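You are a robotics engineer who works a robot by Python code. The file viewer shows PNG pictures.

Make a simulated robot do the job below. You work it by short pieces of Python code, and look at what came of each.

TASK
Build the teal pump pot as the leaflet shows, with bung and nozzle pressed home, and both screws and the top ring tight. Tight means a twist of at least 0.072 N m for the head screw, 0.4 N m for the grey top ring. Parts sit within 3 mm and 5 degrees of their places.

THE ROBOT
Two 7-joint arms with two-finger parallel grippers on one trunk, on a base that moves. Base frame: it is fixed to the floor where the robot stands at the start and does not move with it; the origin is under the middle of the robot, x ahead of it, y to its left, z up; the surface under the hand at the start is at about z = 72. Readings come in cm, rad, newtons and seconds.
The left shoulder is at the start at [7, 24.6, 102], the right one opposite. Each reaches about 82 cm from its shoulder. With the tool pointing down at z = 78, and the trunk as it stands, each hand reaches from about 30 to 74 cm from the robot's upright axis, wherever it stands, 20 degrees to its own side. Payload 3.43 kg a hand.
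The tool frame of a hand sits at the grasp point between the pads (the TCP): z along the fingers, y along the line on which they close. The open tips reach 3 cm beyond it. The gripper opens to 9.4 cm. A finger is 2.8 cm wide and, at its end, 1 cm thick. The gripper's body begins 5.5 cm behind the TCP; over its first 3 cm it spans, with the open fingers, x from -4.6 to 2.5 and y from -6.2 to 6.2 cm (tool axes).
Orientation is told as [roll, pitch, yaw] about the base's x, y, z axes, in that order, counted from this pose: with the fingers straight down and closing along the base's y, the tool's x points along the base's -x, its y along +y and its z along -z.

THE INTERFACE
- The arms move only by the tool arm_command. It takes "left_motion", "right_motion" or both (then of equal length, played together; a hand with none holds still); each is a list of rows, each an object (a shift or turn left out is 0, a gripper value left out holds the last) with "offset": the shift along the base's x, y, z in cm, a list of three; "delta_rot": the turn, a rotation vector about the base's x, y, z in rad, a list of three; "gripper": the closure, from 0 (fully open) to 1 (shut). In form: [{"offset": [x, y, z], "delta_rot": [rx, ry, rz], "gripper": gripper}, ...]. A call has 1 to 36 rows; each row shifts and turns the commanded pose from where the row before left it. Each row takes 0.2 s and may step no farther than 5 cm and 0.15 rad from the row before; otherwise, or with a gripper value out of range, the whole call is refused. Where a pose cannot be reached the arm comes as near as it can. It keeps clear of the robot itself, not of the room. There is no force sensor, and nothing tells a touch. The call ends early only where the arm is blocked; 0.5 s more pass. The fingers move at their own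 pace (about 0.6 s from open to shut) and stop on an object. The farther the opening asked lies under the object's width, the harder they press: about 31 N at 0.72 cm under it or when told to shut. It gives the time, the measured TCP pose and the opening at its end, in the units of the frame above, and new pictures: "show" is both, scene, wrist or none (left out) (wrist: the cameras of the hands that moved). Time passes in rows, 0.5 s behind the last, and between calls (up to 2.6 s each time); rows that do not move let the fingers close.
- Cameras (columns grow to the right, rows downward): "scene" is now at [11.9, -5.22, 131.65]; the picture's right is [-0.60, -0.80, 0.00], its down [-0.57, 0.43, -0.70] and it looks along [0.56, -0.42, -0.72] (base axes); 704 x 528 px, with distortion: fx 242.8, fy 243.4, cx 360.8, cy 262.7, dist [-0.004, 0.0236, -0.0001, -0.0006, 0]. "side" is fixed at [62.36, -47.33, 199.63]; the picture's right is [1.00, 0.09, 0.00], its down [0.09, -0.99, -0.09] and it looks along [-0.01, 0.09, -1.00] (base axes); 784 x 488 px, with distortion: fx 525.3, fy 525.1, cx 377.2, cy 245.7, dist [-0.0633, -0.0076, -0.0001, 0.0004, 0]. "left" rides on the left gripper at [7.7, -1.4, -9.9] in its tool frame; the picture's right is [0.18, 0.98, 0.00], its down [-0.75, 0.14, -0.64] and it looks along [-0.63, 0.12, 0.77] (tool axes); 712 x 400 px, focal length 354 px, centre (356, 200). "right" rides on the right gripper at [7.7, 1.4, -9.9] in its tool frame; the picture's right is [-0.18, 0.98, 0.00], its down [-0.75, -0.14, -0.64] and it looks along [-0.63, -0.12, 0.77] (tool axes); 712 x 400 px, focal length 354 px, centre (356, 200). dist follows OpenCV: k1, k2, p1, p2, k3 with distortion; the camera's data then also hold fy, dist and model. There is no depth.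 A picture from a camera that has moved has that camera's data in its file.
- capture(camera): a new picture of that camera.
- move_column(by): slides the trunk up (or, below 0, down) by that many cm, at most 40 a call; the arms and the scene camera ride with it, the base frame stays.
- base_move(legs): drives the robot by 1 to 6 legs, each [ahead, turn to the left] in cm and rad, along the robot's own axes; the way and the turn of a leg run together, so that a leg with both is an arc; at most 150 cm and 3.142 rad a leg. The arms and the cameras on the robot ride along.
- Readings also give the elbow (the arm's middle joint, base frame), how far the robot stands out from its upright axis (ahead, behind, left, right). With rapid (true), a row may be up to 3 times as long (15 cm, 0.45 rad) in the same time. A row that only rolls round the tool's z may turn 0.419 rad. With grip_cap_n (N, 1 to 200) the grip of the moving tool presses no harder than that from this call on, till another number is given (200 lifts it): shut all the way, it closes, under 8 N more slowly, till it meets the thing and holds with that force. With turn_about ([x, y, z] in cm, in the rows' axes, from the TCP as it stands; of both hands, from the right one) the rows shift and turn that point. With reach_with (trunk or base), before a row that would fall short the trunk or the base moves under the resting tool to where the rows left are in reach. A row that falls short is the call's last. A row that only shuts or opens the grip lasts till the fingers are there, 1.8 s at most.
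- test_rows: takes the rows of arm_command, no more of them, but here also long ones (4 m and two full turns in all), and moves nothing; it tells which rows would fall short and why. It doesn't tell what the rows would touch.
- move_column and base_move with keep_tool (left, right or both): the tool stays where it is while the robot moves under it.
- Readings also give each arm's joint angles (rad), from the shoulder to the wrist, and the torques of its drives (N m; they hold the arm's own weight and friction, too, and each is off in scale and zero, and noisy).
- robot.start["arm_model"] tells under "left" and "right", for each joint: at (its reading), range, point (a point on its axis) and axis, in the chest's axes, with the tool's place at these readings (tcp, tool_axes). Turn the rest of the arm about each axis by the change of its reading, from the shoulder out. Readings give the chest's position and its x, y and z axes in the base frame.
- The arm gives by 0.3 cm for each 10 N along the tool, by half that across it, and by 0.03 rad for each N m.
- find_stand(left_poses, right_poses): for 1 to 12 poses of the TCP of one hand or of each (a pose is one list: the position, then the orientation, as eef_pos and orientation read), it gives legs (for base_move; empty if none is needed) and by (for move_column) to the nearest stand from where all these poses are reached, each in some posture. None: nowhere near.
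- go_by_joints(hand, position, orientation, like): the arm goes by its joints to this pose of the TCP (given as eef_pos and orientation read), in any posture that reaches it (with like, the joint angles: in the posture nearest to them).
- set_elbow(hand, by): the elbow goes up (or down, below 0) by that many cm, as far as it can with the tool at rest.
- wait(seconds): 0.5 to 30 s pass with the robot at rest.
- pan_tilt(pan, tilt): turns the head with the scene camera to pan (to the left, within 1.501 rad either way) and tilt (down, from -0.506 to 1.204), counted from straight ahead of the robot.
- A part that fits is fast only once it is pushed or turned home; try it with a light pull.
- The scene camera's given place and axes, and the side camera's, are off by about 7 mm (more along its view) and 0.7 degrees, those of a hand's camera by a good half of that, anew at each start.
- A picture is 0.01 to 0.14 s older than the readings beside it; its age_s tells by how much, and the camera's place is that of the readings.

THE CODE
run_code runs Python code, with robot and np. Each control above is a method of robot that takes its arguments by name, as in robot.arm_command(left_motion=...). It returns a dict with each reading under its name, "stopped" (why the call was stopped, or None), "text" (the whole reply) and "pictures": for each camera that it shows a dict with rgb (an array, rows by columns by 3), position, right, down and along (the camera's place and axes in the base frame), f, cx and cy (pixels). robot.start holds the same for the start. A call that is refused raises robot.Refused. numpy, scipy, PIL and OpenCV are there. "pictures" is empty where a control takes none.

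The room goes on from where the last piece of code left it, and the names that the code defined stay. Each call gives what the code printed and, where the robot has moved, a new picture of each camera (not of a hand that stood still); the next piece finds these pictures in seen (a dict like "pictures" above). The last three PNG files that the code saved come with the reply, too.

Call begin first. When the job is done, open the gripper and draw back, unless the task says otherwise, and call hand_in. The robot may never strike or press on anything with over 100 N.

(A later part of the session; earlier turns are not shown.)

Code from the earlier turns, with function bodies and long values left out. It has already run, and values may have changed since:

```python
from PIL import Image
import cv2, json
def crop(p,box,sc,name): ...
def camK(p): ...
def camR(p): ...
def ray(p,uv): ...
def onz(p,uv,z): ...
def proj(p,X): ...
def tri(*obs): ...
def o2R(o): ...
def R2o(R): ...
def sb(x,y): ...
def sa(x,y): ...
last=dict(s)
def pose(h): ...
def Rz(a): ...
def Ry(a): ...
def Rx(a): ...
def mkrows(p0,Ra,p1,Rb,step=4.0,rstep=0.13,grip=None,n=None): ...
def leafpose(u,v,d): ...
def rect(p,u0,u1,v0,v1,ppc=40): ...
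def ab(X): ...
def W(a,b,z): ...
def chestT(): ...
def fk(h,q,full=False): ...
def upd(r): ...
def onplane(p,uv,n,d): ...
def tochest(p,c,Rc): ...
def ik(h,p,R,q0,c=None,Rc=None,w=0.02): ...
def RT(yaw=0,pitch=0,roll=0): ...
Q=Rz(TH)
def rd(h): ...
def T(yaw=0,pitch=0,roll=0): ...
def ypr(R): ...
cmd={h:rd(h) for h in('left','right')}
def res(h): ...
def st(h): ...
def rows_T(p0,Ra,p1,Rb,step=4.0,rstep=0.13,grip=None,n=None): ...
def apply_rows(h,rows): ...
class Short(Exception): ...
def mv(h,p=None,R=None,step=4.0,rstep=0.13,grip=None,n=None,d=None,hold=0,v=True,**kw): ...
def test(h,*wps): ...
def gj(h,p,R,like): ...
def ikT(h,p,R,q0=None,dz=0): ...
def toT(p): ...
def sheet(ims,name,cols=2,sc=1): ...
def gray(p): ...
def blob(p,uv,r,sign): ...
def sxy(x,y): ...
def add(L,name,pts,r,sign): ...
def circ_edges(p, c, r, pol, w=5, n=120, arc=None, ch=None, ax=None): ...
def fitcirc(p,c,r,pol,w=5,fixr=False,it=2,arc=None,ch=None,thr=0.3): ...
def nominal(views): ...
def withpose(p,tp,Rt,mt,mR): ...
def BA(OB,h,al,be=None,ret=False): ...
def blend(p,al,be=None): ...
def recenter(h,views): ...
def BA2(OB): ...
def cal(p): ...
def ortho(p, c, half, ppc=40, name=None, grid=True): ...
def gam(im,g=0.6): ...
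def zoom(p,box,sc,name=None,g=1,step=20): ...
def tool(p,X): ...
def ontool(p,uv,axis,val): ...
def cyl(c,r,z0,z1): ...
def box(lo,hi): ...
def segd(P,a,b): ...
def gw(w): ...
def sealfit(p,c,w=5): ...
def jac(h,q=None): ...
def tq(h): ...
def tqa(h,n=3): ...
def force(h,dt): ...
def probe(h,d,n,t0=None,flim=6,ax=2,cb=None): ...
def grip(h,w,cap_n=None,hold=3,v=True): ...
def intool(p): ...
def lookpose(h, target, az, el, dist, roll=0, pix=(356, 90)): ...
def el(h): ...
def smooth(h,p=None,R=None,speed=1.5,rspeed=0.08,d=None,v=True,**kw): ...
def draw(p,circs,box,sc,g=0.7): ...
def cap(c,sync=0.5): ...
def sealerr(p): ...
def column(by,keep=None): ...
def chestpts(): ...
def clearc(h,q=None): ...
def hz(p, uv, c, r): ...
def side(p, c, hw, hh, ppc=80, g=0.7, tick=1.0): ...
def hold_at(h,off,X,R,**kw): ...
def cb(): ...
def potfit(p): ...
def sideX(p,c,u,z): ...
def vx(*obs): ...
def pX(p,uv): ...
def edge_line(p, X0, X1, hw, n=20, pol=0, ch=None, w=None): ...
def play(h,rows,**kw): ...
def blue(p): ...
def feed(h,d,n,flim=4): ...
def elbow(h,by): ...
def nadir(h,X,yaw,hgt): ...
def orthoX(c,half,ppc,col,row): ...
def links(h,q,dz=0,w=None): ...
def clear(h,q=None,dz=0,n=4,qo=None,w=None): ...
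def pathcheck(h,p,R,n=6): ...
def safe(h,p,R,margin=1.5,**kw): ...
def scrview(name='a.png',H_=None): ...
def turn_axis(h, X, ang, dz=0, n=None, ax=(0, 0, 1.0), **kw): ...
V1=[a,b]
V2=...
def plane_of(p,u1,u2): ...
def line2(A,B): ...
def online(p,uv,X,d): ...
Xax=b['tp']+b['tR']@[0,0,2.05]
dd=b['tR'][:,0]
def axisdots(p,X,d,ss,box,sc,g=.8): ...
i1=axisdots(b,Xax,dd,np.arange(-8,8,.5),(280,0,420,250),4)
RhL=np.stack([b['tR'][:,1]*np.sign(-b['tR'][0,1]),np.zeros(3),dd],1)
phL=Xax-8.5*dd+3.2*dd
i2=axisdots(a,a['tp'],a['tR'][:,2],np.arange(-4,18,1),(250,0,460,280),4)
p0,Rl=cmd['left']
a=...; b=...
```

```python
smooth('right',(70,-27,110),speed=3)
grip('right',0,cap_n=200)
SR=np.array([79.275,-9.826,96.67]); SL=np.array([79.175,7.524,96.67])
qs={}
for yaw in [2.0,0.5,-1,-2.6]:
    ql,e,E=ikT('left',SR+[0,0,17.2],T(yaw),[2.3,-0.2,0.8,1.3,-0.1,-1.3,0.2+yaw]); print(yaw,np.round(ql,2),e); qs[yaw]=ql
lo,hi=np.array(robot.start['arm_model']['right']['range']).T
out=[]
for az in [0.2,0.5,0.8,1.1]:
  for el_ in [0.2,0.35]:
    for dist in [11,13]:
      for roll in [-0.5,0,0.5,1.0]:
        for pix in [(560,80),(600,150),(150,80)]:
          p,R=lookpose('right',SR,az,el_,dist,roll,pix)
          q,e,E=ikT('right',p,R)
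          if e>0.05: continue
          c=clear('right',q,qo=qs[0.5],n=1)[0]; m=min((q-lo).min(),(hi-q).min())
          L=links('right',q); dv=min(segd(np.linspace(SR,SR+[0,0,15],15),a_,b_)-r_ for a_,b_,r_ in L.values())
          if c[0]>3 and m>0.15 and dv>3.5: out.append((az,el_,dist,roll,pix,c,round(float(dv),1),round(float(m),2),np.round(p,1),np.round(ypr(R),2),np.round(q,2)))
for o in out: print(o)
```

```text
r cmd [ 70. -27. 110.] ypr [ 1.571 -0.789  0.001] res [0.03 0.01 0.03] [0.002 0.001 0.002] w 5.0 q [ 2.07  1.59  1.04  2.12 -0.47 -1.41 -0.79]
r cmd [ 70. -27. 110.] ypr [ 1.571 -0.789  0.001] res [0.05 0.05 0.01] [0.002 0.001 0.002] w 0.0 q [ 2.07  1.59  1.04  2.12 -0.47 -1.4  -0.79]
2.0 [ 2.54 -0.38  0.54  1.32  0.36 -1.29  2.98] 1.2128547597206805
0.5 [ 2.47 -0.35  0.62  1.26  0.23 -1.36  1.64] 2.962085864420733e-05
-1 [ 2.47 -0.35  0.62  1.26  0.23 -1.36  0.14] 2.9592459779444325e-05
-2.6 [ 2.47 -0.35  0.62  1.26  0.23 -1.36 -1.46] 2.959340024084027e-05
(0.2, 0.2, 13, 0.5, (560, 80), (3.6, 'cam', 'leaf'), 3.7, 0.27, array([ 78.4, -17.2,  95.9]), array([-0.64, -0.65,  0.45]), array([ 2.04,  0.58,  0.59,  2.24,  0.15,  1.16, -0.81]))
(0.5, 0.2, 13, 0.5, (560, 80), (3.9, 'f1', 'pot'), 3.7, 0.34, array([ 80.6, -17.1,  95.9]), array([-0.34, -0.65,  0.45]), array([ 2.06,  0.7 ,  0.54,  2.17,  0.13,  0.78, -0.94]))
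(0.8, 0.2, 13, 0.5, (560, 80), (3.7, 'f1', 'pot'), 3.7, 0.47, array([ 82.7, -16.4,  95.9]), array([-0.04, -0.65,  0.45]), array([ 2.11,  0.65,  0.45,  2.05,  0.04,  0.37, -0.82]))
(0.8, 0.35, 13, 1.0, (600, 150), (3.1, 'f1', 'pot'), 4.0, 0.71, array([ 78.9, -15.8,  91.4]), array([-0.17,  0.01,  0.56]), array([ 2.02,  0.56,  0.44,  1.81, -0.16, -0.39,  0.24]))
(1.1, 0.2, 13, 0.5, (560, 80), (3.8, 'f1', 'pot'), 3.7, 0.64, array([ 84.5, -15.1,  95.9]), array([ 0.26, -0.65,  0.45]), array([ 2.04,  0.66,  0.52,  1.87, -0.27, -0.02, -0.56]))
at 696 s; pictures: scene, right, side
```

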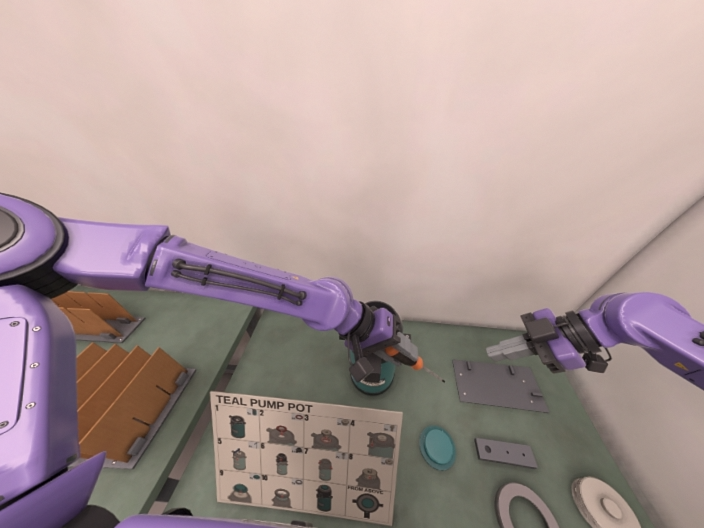

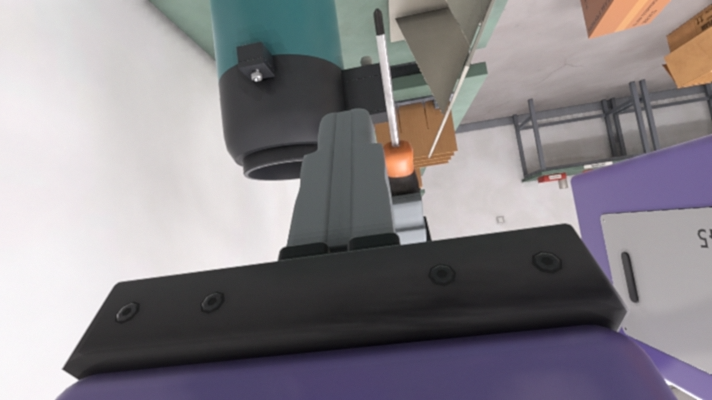

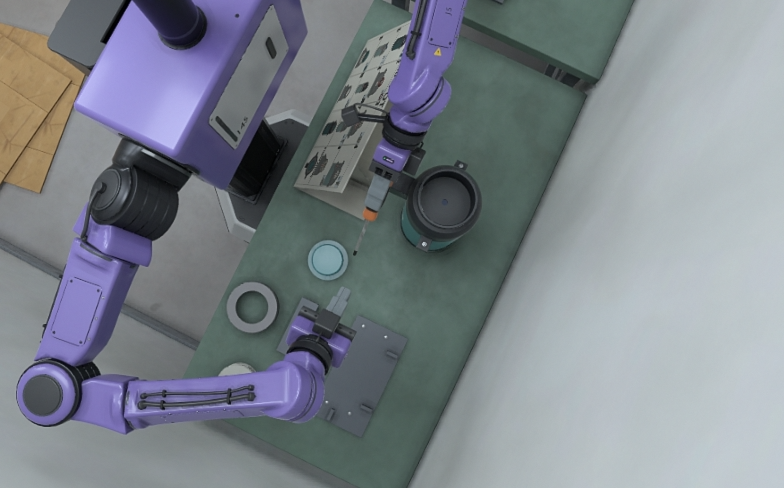

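```python
safe('left',(68,-3,121),T(0,0,-0.5))
safe('left',(69,-3,123.5),T(0))
print(el('left'))
print(test('left',((79.3,-10.8,123),T(0)),((79.3,-10.3,116),T(0)),((79.3,-9.8,113.3),T(0))))
ppR,RRR=lookpose('right',SR,0.45,0.25,13,0.5,(560,80)); print(ppR,ypr(RRR))
print(test('right',((76,-26,102),T(0.5,-0.6,0.3)),(ppR+[0,-6,0],RRR),(ppR,RRR)))
```

```text
l cmd [ 68.  -3. 121.] ypr [ 0.   0.  -0.5] res [-0.1   0.16  0.14] [ 0.002  0.001 -0.005] w 3.05 q [ 2.53  0.53  1.03  2.06 -0.32 -0.98  1.32]
   path ((6.9, 'f1', 'pot'), 0.17, 0.0) now [(13.0, 'cam', 'chest'), (14.1, 'f1', 'pot')] [ 53.7  35.8 145.2]
l cmd [ 69.   -3.  123.5] ypr [0. 0. 0.] res [-0.02  0.01  0.09] [-0.007 -0.002 -0.003] w 3.05 q [ 2.65  0.17  1.01  1.74 -0.07 -1.53  1.53]
   path ((13.2, 'cam', 'chest'), 0.17, 0.0) now [(14.1, 'cam', 'chest'), (14.9, 'fore', 'chest')] [ 52.2  25.5 149.5]
[ 52.2  25.5 149.5]
every row is in reach
[ 80.207 -17.158  96.008] [-0.363 -0.616  0.399]
every row is in reach
at 699 s; pictures: scene, left, side
```

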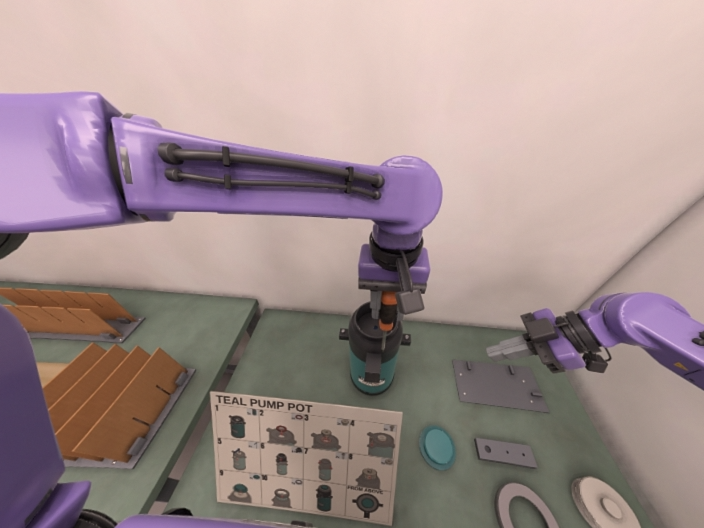

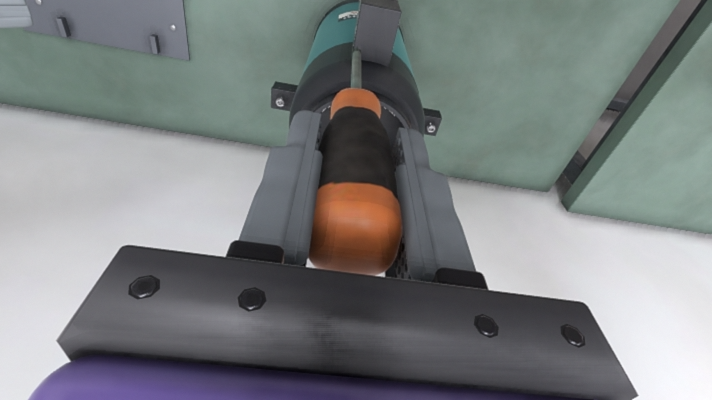

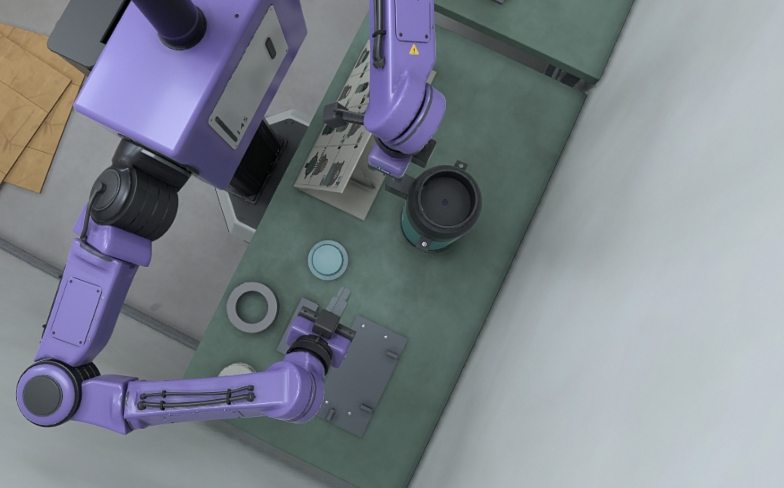

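```python
safe('right',(76,-26,102),T(0.5,-0.6,0.3))
safe('right',ppR+[0,-6,0],RRR)
safe('right',ppR,RRR)
b=cap('right')
Image.fromarray(side(b,SR,1.5,1.5,250,g=.7,tick=.25)).save('a.png')
```

```text
r cmd [ 76. -26. 102.] ypr [ 0.5 -0.6  0.3] res [ 0.11  0.   -0.16] [0.001 0.003 0.006] w 0.0 q [ 1.98  1.46  0.91  2.16 -1.17 -0.84  0.16]
   path ((9.1, 'upper', 'rwall'), 0.17, 0.0) now [(9.5, 'upper', 'rwall'), (10.7, 'fore', 'rwall')] [ 42.9 -54.4 125. ]
r cmd [ 80.21 -23.16  96.01] ypr [-0.363 -0.616  0.399] res [-0.04  0.06 -0.06] [ 0.    -0.002  0.003] w 0.0 q [ 1.71  1.16  0.96  2.2  -2.36 -0.88  2.  ]
   path ((9.6, 'upper', 'rwall'), 0.17, 0.0) now [(9.6, 'rail', 'pot'), (9.7, 'f1', 'pot')] [ 51.  -51.6 124.7]
r cmd [ 80.21 -17.16  96.01] ypr [-0.363 -0.616  0.399] res [-0.06  0.18 -0.02] [ 0.    -0.002  0.003] w 0.0 q [ 1.66  0.96  1.02  2.18 -2.33 -1.03  2.2 ]
   path ((4.0, 'f1', 'pot'), 1.0, 0.0) now [(3.8, 'f1', 'pot'), (4.4, 'rail', 'pot')] [ 56.  -48.2 124.3]
at 704 s; pictures: scene, right, side, a.png
```

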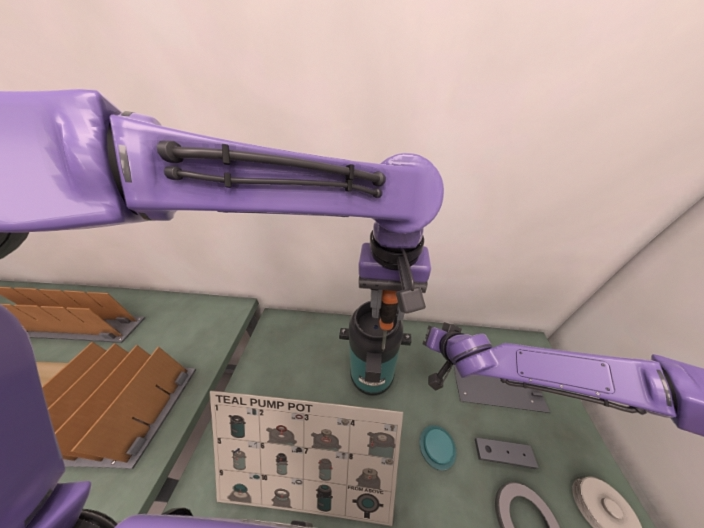

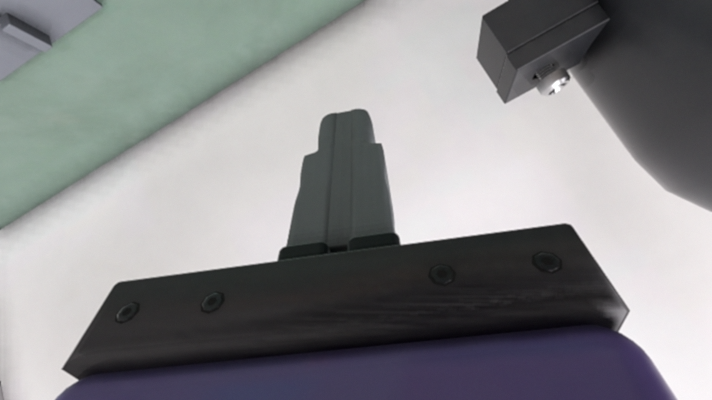

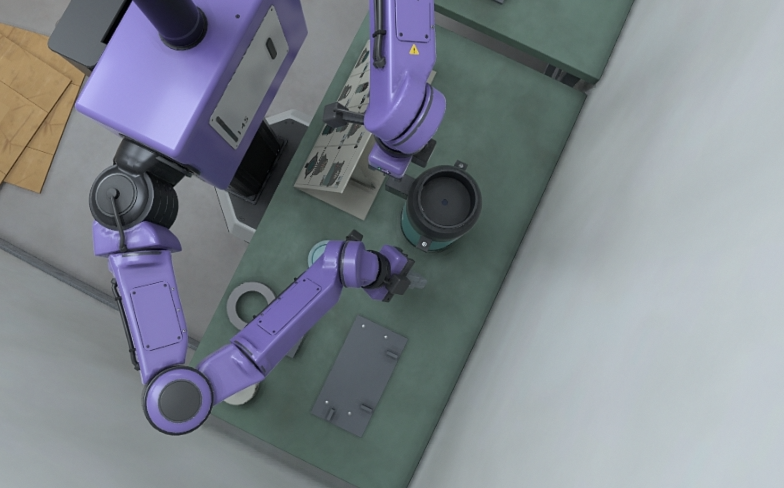

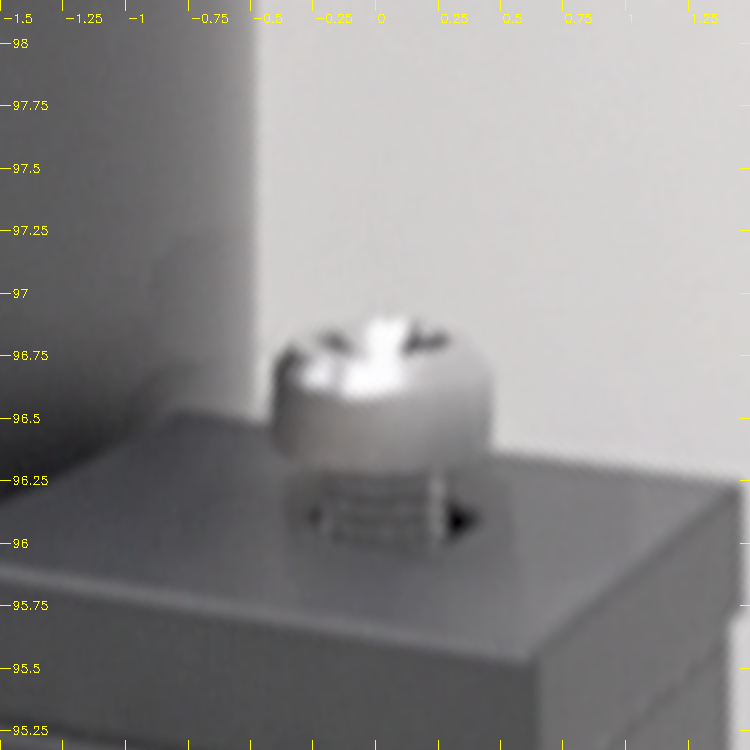

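```python
safe('left',(79.3,-10.6,123.3),T(0))
smooth('left',(79.28,-10.0,117.5),T(0),speed=2)
smooth('left',(79.28,-9.83,115.6),T(0),speed=1)
print(clear('left'),el('left'))
a=cap('left'); b=cap('right',0)
def dv(S,name='a.png',h='right'):
    a=cap('left',0); b=cap(h,0)
    sheet([side(b,S+[0,0,.6],1.2,1.6,220,g=.7,tick=.25),zoom(a,(332,18,382,82),11,g=.6,step=5)],name,2); return a,b
a,b=dv(SR)
```

```text
l cmd [ 79.3 -10.6 123.3] ypr [ 0.  0. -0.] res [-0.07 -0.15  0.13] [-0.001  0.    -0.002] w 3.05 q [ 2.37 -0.18  0.97  1.07  0.02 -1.77  1.48]
   path ((9.4, 'f2', 'o_wrist'), 0.67, 0.0) now [(10.2, 'f2', 'o_wrist'), (11.4, 'f2', 'o_fore')] [ 58.1  15.9 143.1]
l cmd [ 79.28 -10.   117.5 ] ypr [ 0.  0. -0.] res [ 0.18  0.01 -0.06] [-0.003  0.    -0.002] w 3.05 q [ 2.32 -0.16  0.93  1.2  -0.11 -1.57  1.43]
l cmd [ 79.28  -9.83 115.6 ] ypr [ 0.  0. -0.] res [0.01 0.1  0.07] [-0.003 -0.002 -0.002] w 3.05 q [ 2.31 -0.16  0.92  1.24 -0.14 -1.52  1.41]
[(7.0, 'f2', 'o_wrist'), (7.2, 'f2', 'o_rail'), (7.7, 'f2', 'o_hand'), (8.2, 'f2', 'o_fore')] [ 59.6  16.4 142. ]
at 708 s; pictures: scene, left, side, a.png
```

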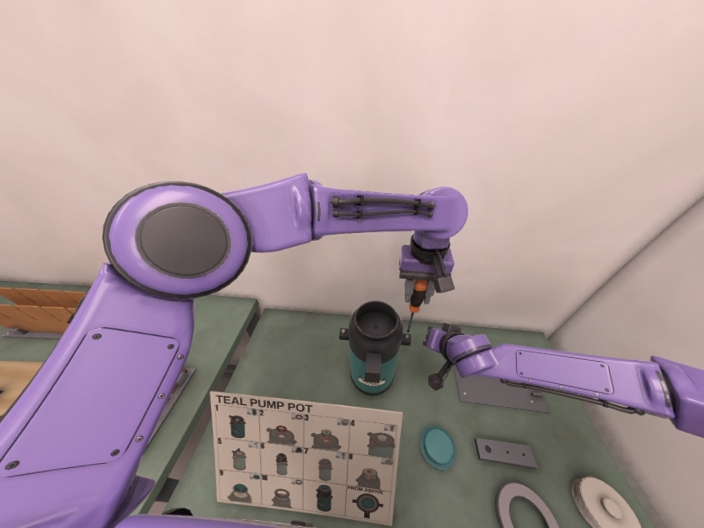

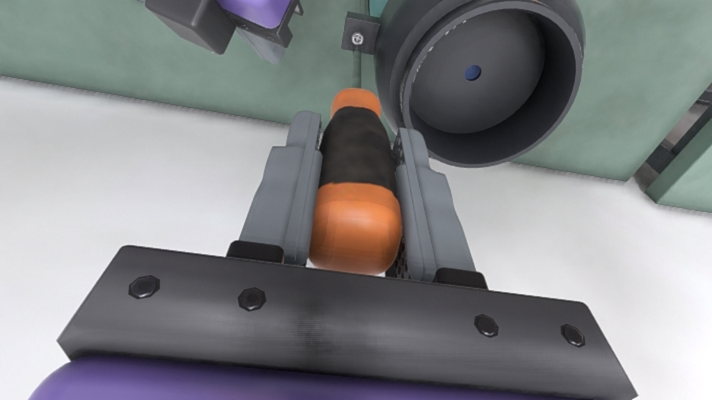

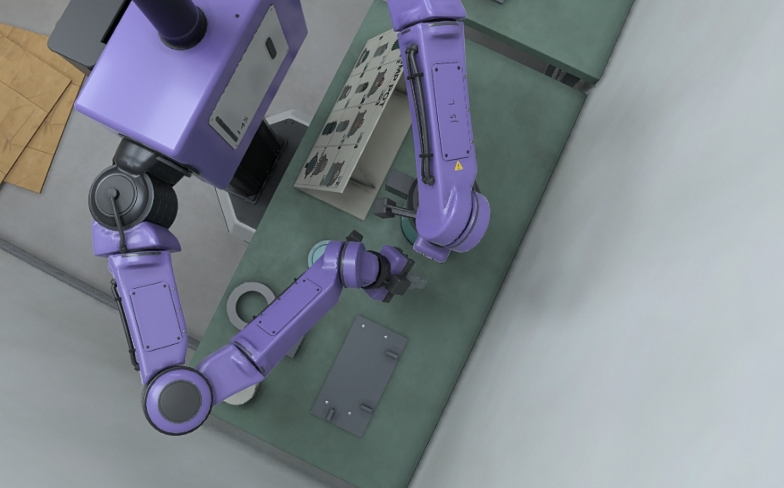

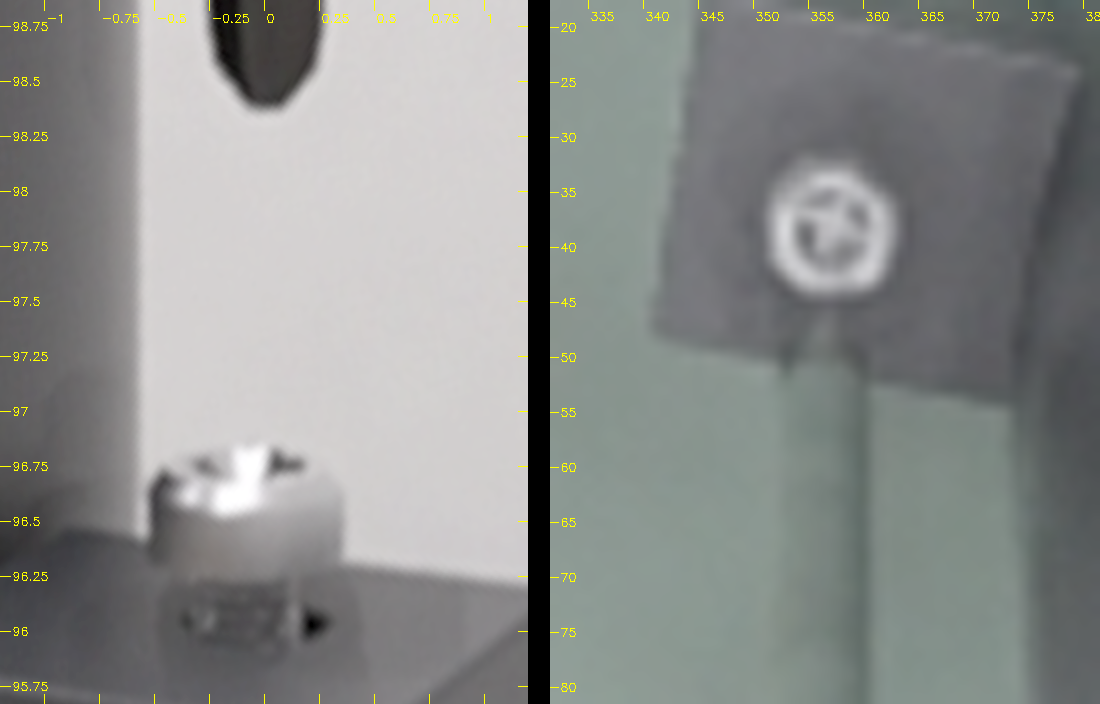

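```python
smooth('left',d=[0,0,-0.9],speed=0.5)
CR=cap('right',0)
def obs(h='right',ref=None):
    q=cap(h,0); r=dict(CR if ref is None else ref); r['rgb']=q['rgb']; return r
def roll(h,ang,step=0.3,dz=0,hold=0):
    # turn about the tool's own z (clockwise from above for ang<0)
    n=max(1,int(np.ceil(abs(ang)/step))); z=-cmd[h][1][:,2]
    return play(h,[{'offset':[0,0,dz/n],'delta_rot':(Q@z*ang/n).tolist()}]*n+[{'offset':[0,0,0]}]*hold)
def tipm(b,S,z0=97.0,z1=99.6):
    ppc=100; c=np.array([S[0],S[1],(z0+z1)/2]); im=side(b,c,0.45,(z1-z0)/2,ppc,g=1,tick=0).astype(float).mean(2)
    bg=np.percentile(im,90); m=np.clip((bg*0.9-im)/(bg*0.9-bg*0.42),0,1); w=m.sum(1)/ppc
    us=(np.arange(im.shape[1])-45)/ppc; zs=z1-np.arange(im.shape[0])/ppc
    k=np.where(w>0.1)[0].max(); zt=zs[k]
    f=lambda a,b_:(lambda s:((m[s]*us).sum()/m[s].sum(),w[s].mean()))((zs>zt+a)&(zs<zt+b_))
    return zt,f(0.03,0.2),f(0.4,0.9)
ims=[]; RO=[]
roll('left',1.5708)
for i in range(13):
    b=obs(); y=ypr(cmd['left'][1])[0]; m=tipm(b,SR); RO.append((y,m[0],m[1][0],m[1][1],m[2][0],m[2][1])); print(np.round(RO[-1],3),last['left_joint angles'][6],np.round(res('left')[0],2))
    ims.append(side(b,SR+[0,0,1],0.7,1.3,150,g=.5,tick=.25))
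    if i<12: roll('left',-np.pi/8)
sheet(ims,'a.png',7)
sheet([ortho(V1[1],SR+[0,0,.03],0.8,300),ortho(V1[2],SR+[0,0,.03],0.8,300),ortho(a,SR+[0,0,.03],0.8,300),ortho(V2[1],SL+[0,0,.03],0.8,300),ortho(V2[2],SL+[0,0,.03],0.8,300)],'b.png',3)
```

```text
l cmd [ 79.31  -9.79 114.77] ypr [-0.001 -0.001 -0.001] res [ 0.07 -0.06 -0.02] [-0.002 -0.001 -0.001] w 3.05 q [ 2.3  -0.16  0.91  1.24 -0.15 -1.49  1.41]
[ 1.569 97.44  -0.218  0.346 -0.203  0.504] 2.805 [-0.04  0.12 -0.02]
[ 1.177 97.4   -0.161  0.296 -0.16   0.431] 2.477 [ 0.04 -0.01 -0.01]
[ 0.784 97.41  -0.198  0.345 -0.188  0.514] 2.161 [ 0.03 -0.01 -0.04]
[ 0.391 97.4   -0.057  0.375 -0.056  0.571] 1.845 [ 0.08  0.05 -0.07]
[-0.001 97.49  -0.045  0.347 -0.054  0.539] 1.529 [ 0.19 -0.07 -0.02]
[-0.394 97.59  -0.022  0.296 -0.028  0.427] 1.187 [0.06 0.03 0.14]
[-0.787 97.48  -0.045  0.345 -0.042  0.514] 0.862 [-0.2   0.07  0.12]
[-1.18  97.51   0.044  0.372  0.041  0.577] 0.531 [-0.14  0.05  0.15]
[-1.572 97.43   0.07   0.354  0.059  0.547] 0.199 [ 0.07  0.15 -0.06]
[-1.965 97.39   0.084  0.298  0.075  0.439] -0.141 [ 0.05  0.13 -0.07]
[-2.358 97.39   0.095  0.351  0.098  0.52 ] -0.478 [-0.02 -0.12 -0.08]
[-2.75  97.38   0.093  0.372  0.091  0.585] -0.819 [-0.07 -0.14 -0.03]
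[ 3.14  97.42   0.05   0.361  0.041  0.557] -1.157 [-0.03 -0.13 -0.01]
at 721 s; pictures: scene, left, side, a.png, b.png
```

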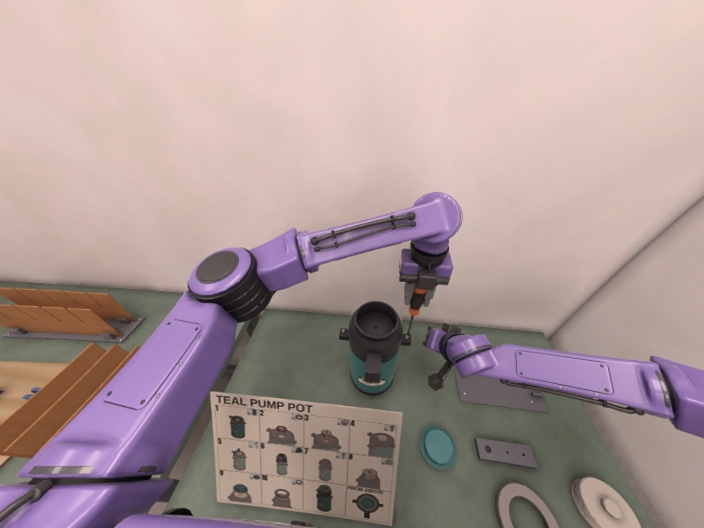

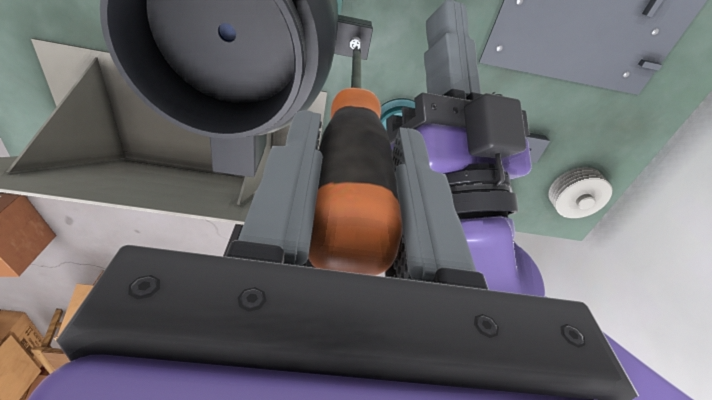

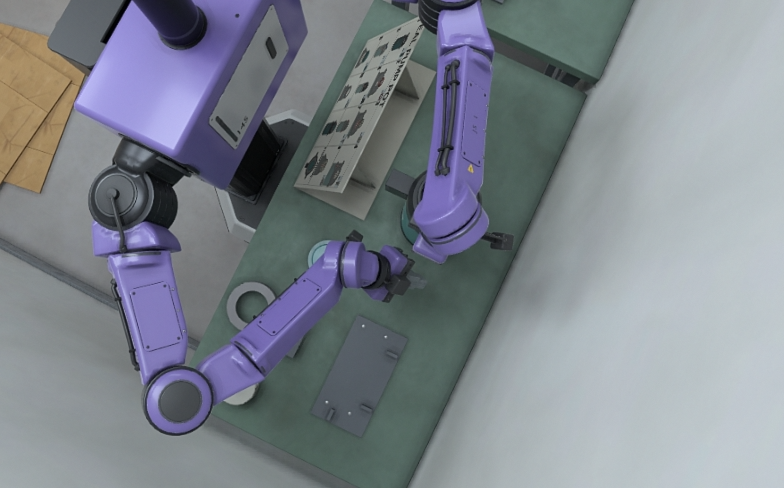

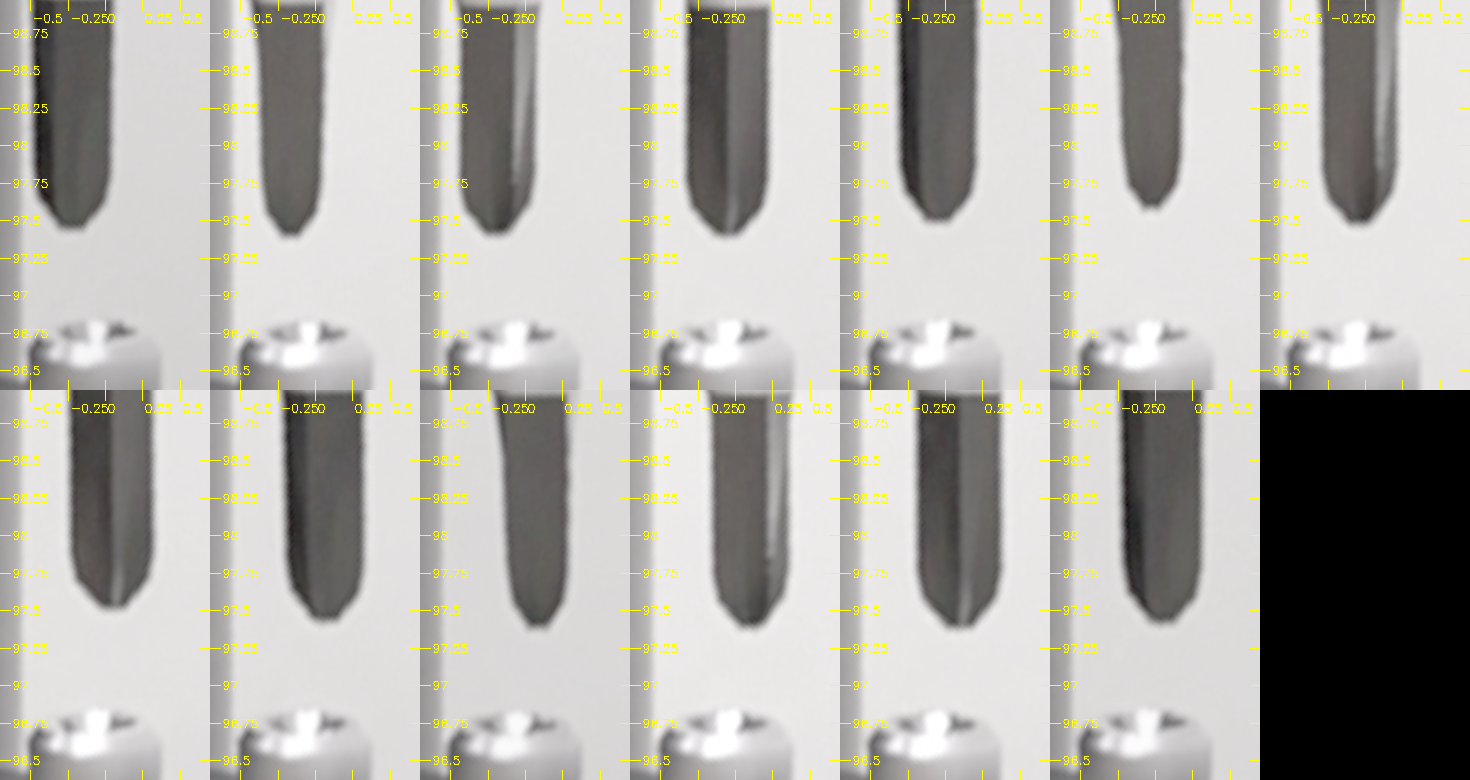

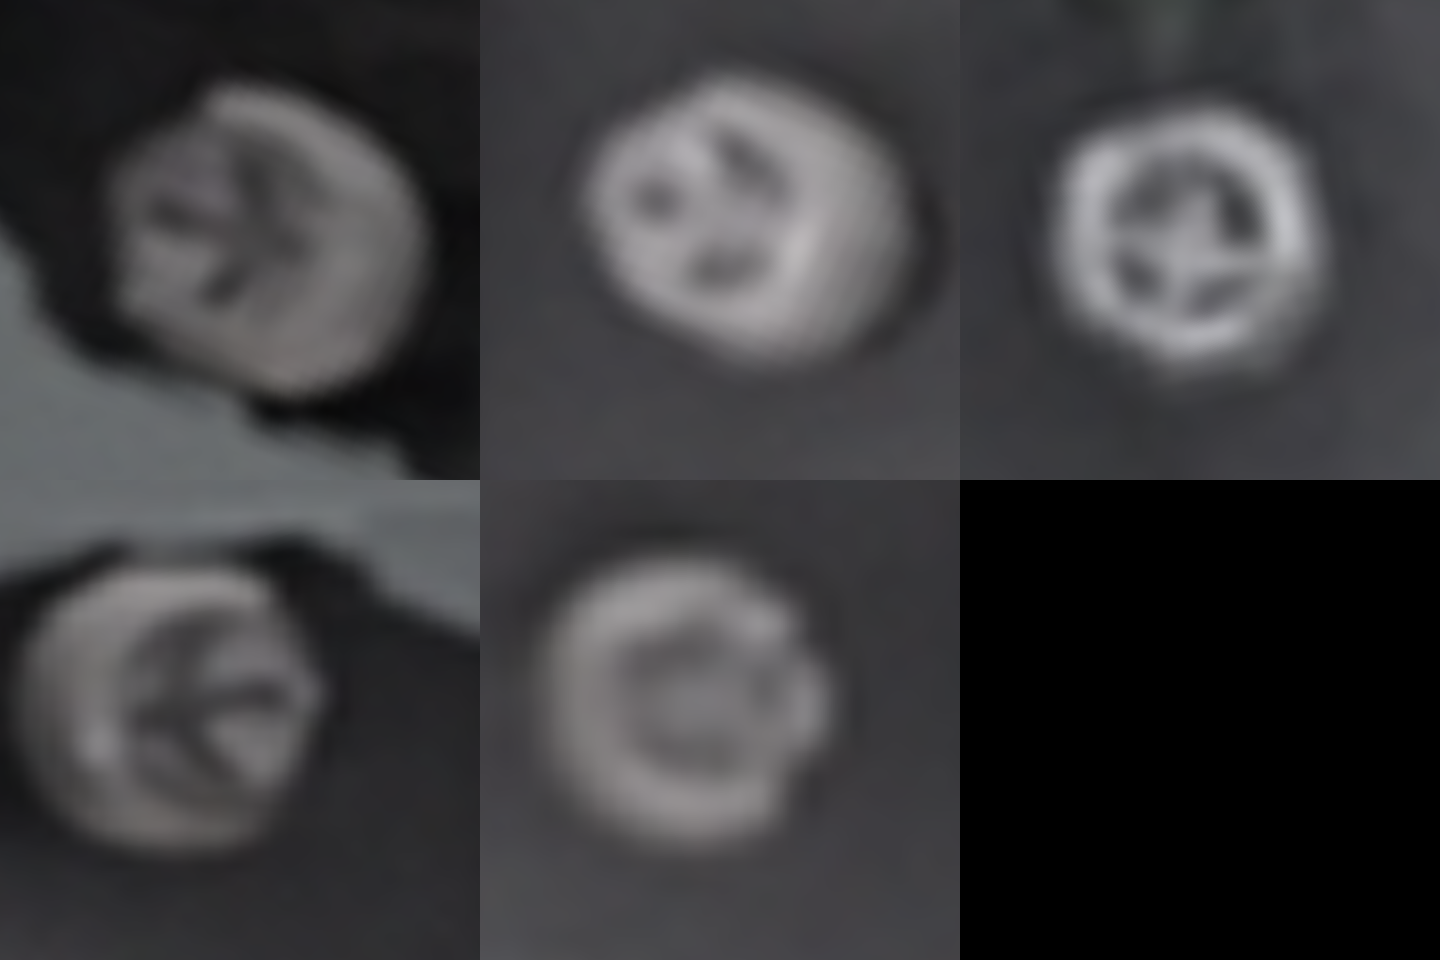

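```python
roll('left',np.pi+1.35,hold=1); st('left')
a,b=dv(SR)
b=obs(); print(tipm(b,SR))
r=fitcirc(a,SR-[0,0,.1],0.44,-1,w=0.2,fixr=True); print(r)
```

```text
l cmd [ 79.31  -9.79 114.77] ypr [ 1.349  0.001 -0.001] res [0.   0.08 0.  ] [ 0.    -0.004 -0.004] w 3.06 q [ 2.4  -0.25  0.76  1.25  0.03 -1.42  2.62]
(np.float64(97.44999999999999), (np.float64(-0.16834423257159115), np.float64(0.31615288720897217)), (np.float64(-0.17950848148860188), np.float64(0.4881215740129101)))
(array([79.275, -9.826, 96.57 ]), 0.44, np.float64(2.3703261575747092e-14), 3)
at 725 s; pictures: scene, left, side, a.png
```

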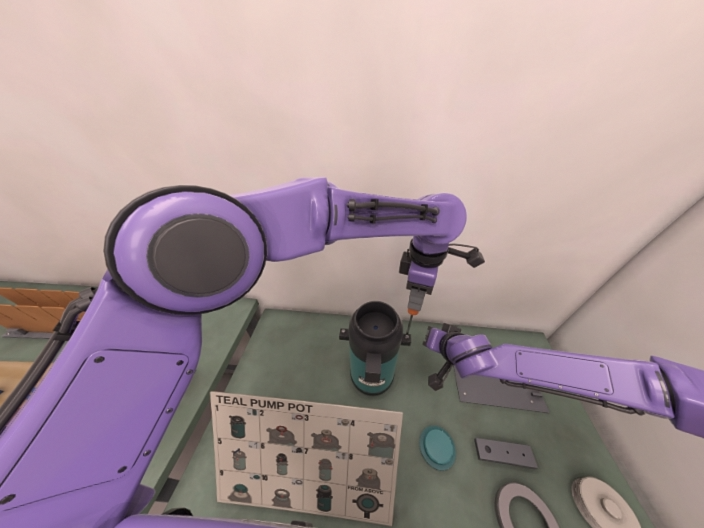

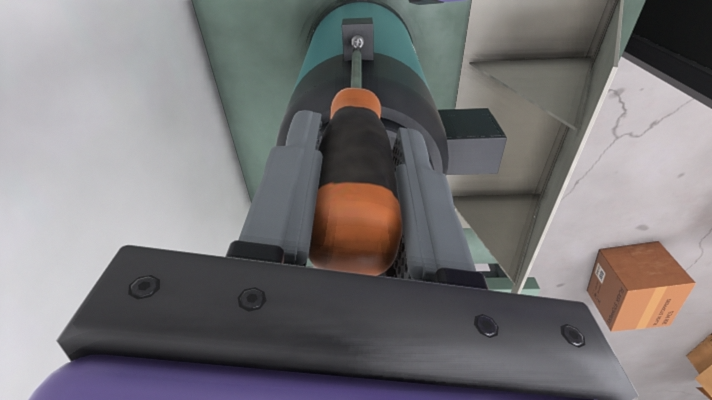

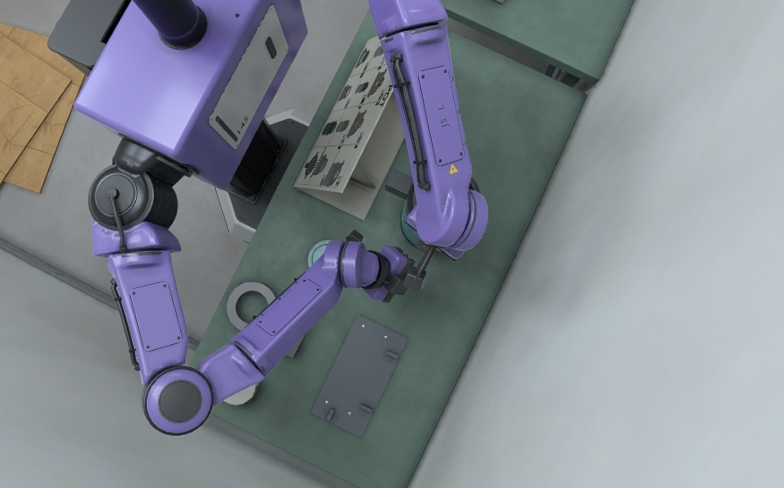

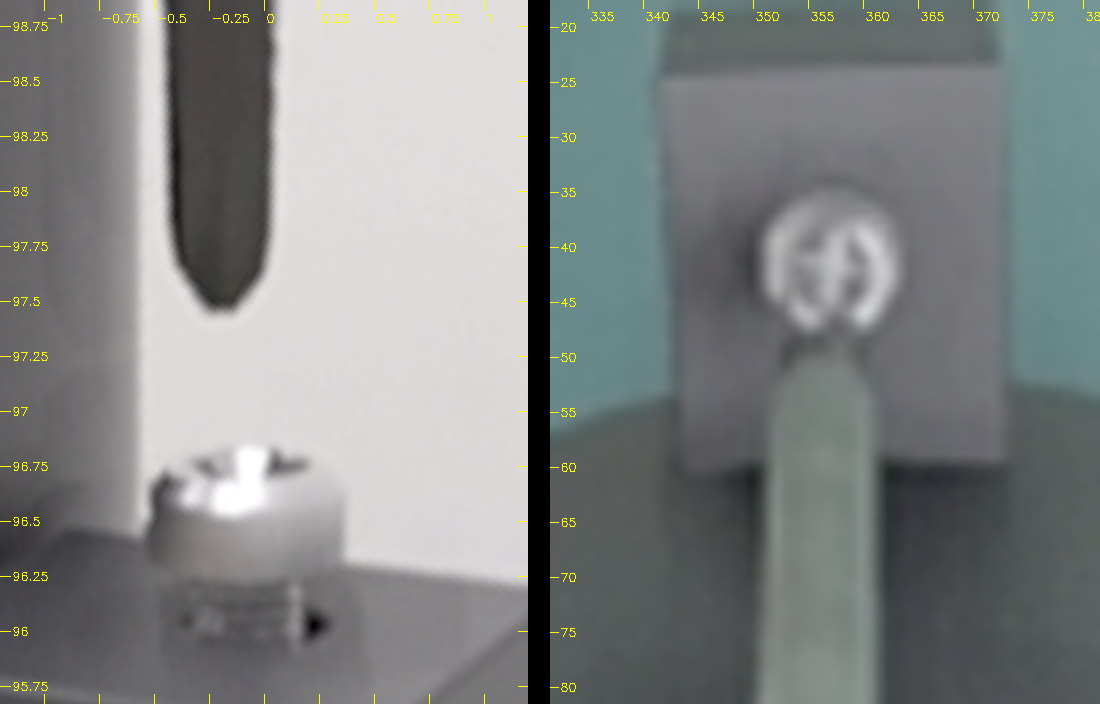

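```python
US={'u':-0.07}
def udir(S,ref=None):
    d=S-(CR if ref is None else ref)['position']; d[2]=0; d/=np.linalg.norm(d); return np.array([d[1],-d[0],0])
def offs(S,zs):
    a=cap('left',0); b=obs(); m=tipm(b,S,z0=zs+0.3,z1=zs+2.6)
    c=np.array([S[0],S[1],zs-0.15]); uv=proj(a,c)
    g=a['rgb'].astype(float).mean(2); x0,y0=int(round(uv[0])),int(round(uv[1]))
    pr=g[y0-3:y0+2,x0-10:x0+11].mean(0); bg=min(pr[:3].mean(),pr[-3:].mean()); bg=max(pr[:3].mean(),pr[-3:].mean())
    th=bg+0.4*(np.sort(pr)[-4:].mean()-bg); k=np.where(pr>th)[0]; i,j=k.min(),k.max()
    xl=i-(pr[i]-th)/(pr[i]-pr[i-1]); xr=j+(pr[j]-th)/(pr[j]-pr[j+1]); xc=x0-10+(xl+xr)/2
    dy=(xc-356.4)*0.0785; du=US['u']-m[2][0]
    yv=a['right'].copy(); yv[2]=0; yv/=np.linalg.norm(yv)
    d=np.linalg.solve(np.stack([udir(S)[:2],yv[:2]]),[du,dy])
    print('tip z %.2f du %.3f dy %.3f (w %.1f px) -> d'%(m[0],du,dy,xr-xl),np.round(d,3))
    return np.array([d[0],d[1],0]),m[0],a,b
roll('left',0.13)
for i in range(3):
    d,zt,a,b=offs(SR,96.72)
    if np.linalg.norm(d)<0.035 and zt<97.2: break
    mv('left',d=d+[0,0,97.1-zt],hold=1,v=False)
a,b=dv(SR)
```

```text
tip z 97.46 du 0.060 dy 0.041 (w 10.7 px) -> d [-0.033 -0.082]
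tip z 97.04 du 0.005 dy 0.012 (w 11.4 px) -> d [-0.011 -0.01 ]
at 726 s; pictures: scene, left, side, a.png
```

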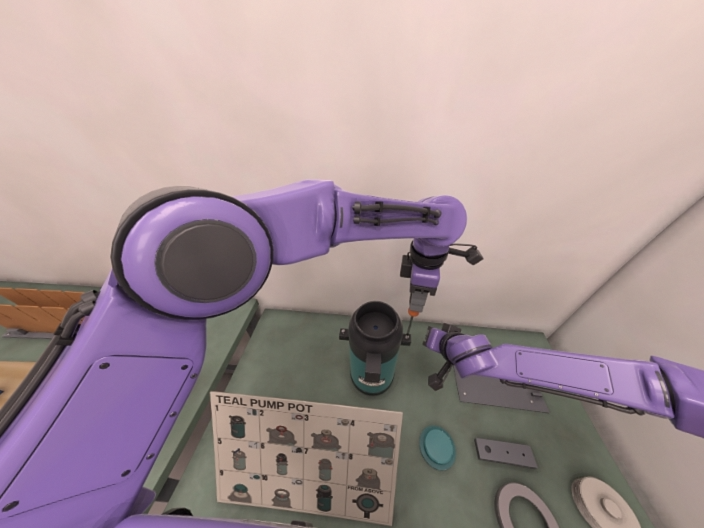

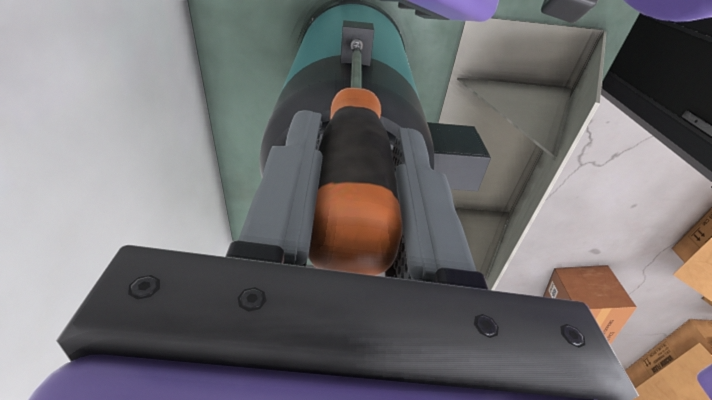

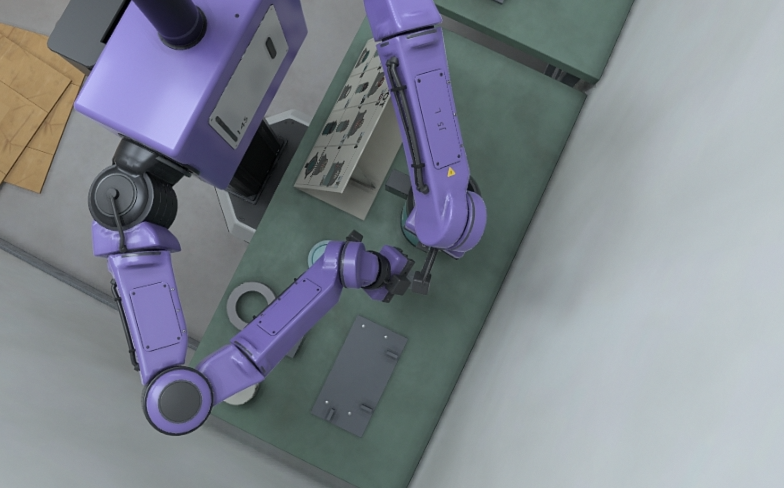

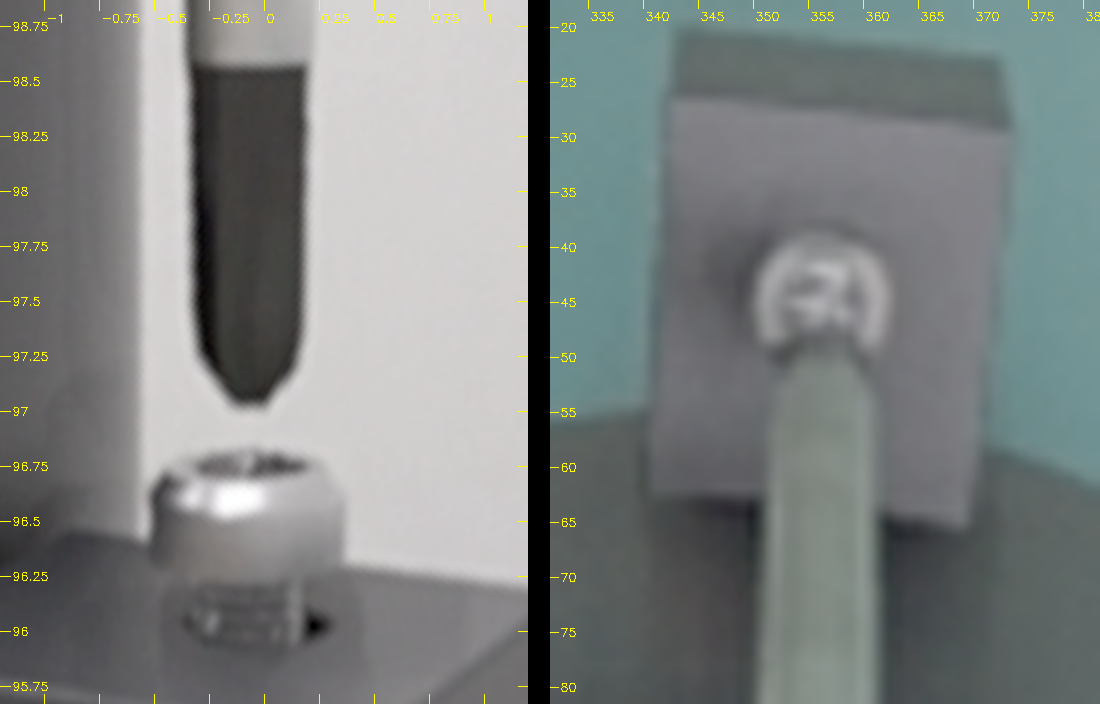

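```python
def gauge(S,b=None):
    # height of the top of the black bit, its sideways place
    if b is None:b=obs()
    ppc=100; c=np.array([S[0],S[1],S[2]+1.5]); im=side(b,c,0.45,0.9,ppc,g=1,tick=0).astype(float).mean(2)
    us=(np.arange(im.shape[1])-45)/ppc; zs=c[2]+0.9-np.arange(im.shape[0])/ppc
    bg=np.percentile(im,90); m=np.clip((bg*0.9-im[-50:-20])/(bg*0.48),0,1); u=(m*us).sum()/m.sum()
    col=im[:,np.abs(us-u)<0.1].mean(1); g=np.convolve(col,[1,1,1,0,-1,-1,-1],'same'); k=5+np.argmin(g[5:-5])
    return round(float(zs[k]-1.52),2),round(float(u),2)
t0=tqa('left',4).mean(0); print(t0,gauge(SR))
F=probe('left',[0,0,-0.1],10,t0=t0,flim=6,cb=lambda:gauge(SR))
a,b=dv(SR)
```

```text
[15.16   7.093  2.085 -7.545 -0.09   0.06   0.037] (97.04, -0.09)
[ 79.28  -9.88 114.31] res [-0.02  0.07  0.08] F [-0.1 -0.5 -0.5] [-0.34 -0.81  0.23 -0.45  0.03 -0.04 -0.04] (96.99, -0.15)
[ 79.28  -9.88 114.21] res [-0.01  0.03  0.14] F [ 0.2 -0.5 -0.8] [-0.28 -0.61 -0.02 -0.11  0.02  0.04  0.02] (96.95, -0.11)
[ 79.28  -9.88 114.11] res [ 0.1  -0.11  0.03] F [ 1.  -0.7 -0.9] [-0.44 -0.43 -0.21 -0.55 -0.02  0.08 -0.04] (96.81, -0.09)
[ 79.28  -9.88 114.01] res [-0.01  0.1   0.05] F [-0.3 -0.2  0.7] [ 0.7  -0.33  0.23  0.18 -0.02  0.06  0.  ] (96.75, -0.08)
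[ 79.28  -9.88 113.91] res [0.17 0.14 0.07] F [-0.2  0.1 -0.7] [-0.51 -0.34 -0.21 -0.17  0.09 -0.09  0.03] (96.62, -0.11)
[ 79.28  -9.88 113.81] res [0.03 0.02 0.11] F [-0.3 -0.1 -2.5] [-0.72 -1.13 -0.38  0.87  0.06  0.01  0.03] (96.57, -0.07)
[ 79.28  -9.88 113.71] res [0.01 0.03 0.21] F [-0.6  0.4 -3. ] [-1.28 -0.3  -0.38  1.53  0.1  -0.01 -0.05] (96.56, -0.07)
[ 79.28  -9.88 113.61] res [0.02 0.04 0.3 ] F [-0.1 -0.1 -6.2] [-2.73 -1.79 -0.96  1.39  0.15 -0.06 -0.01] (96.55, -0.05)
at 731 s; pictures: scene, left, side, a.png
```

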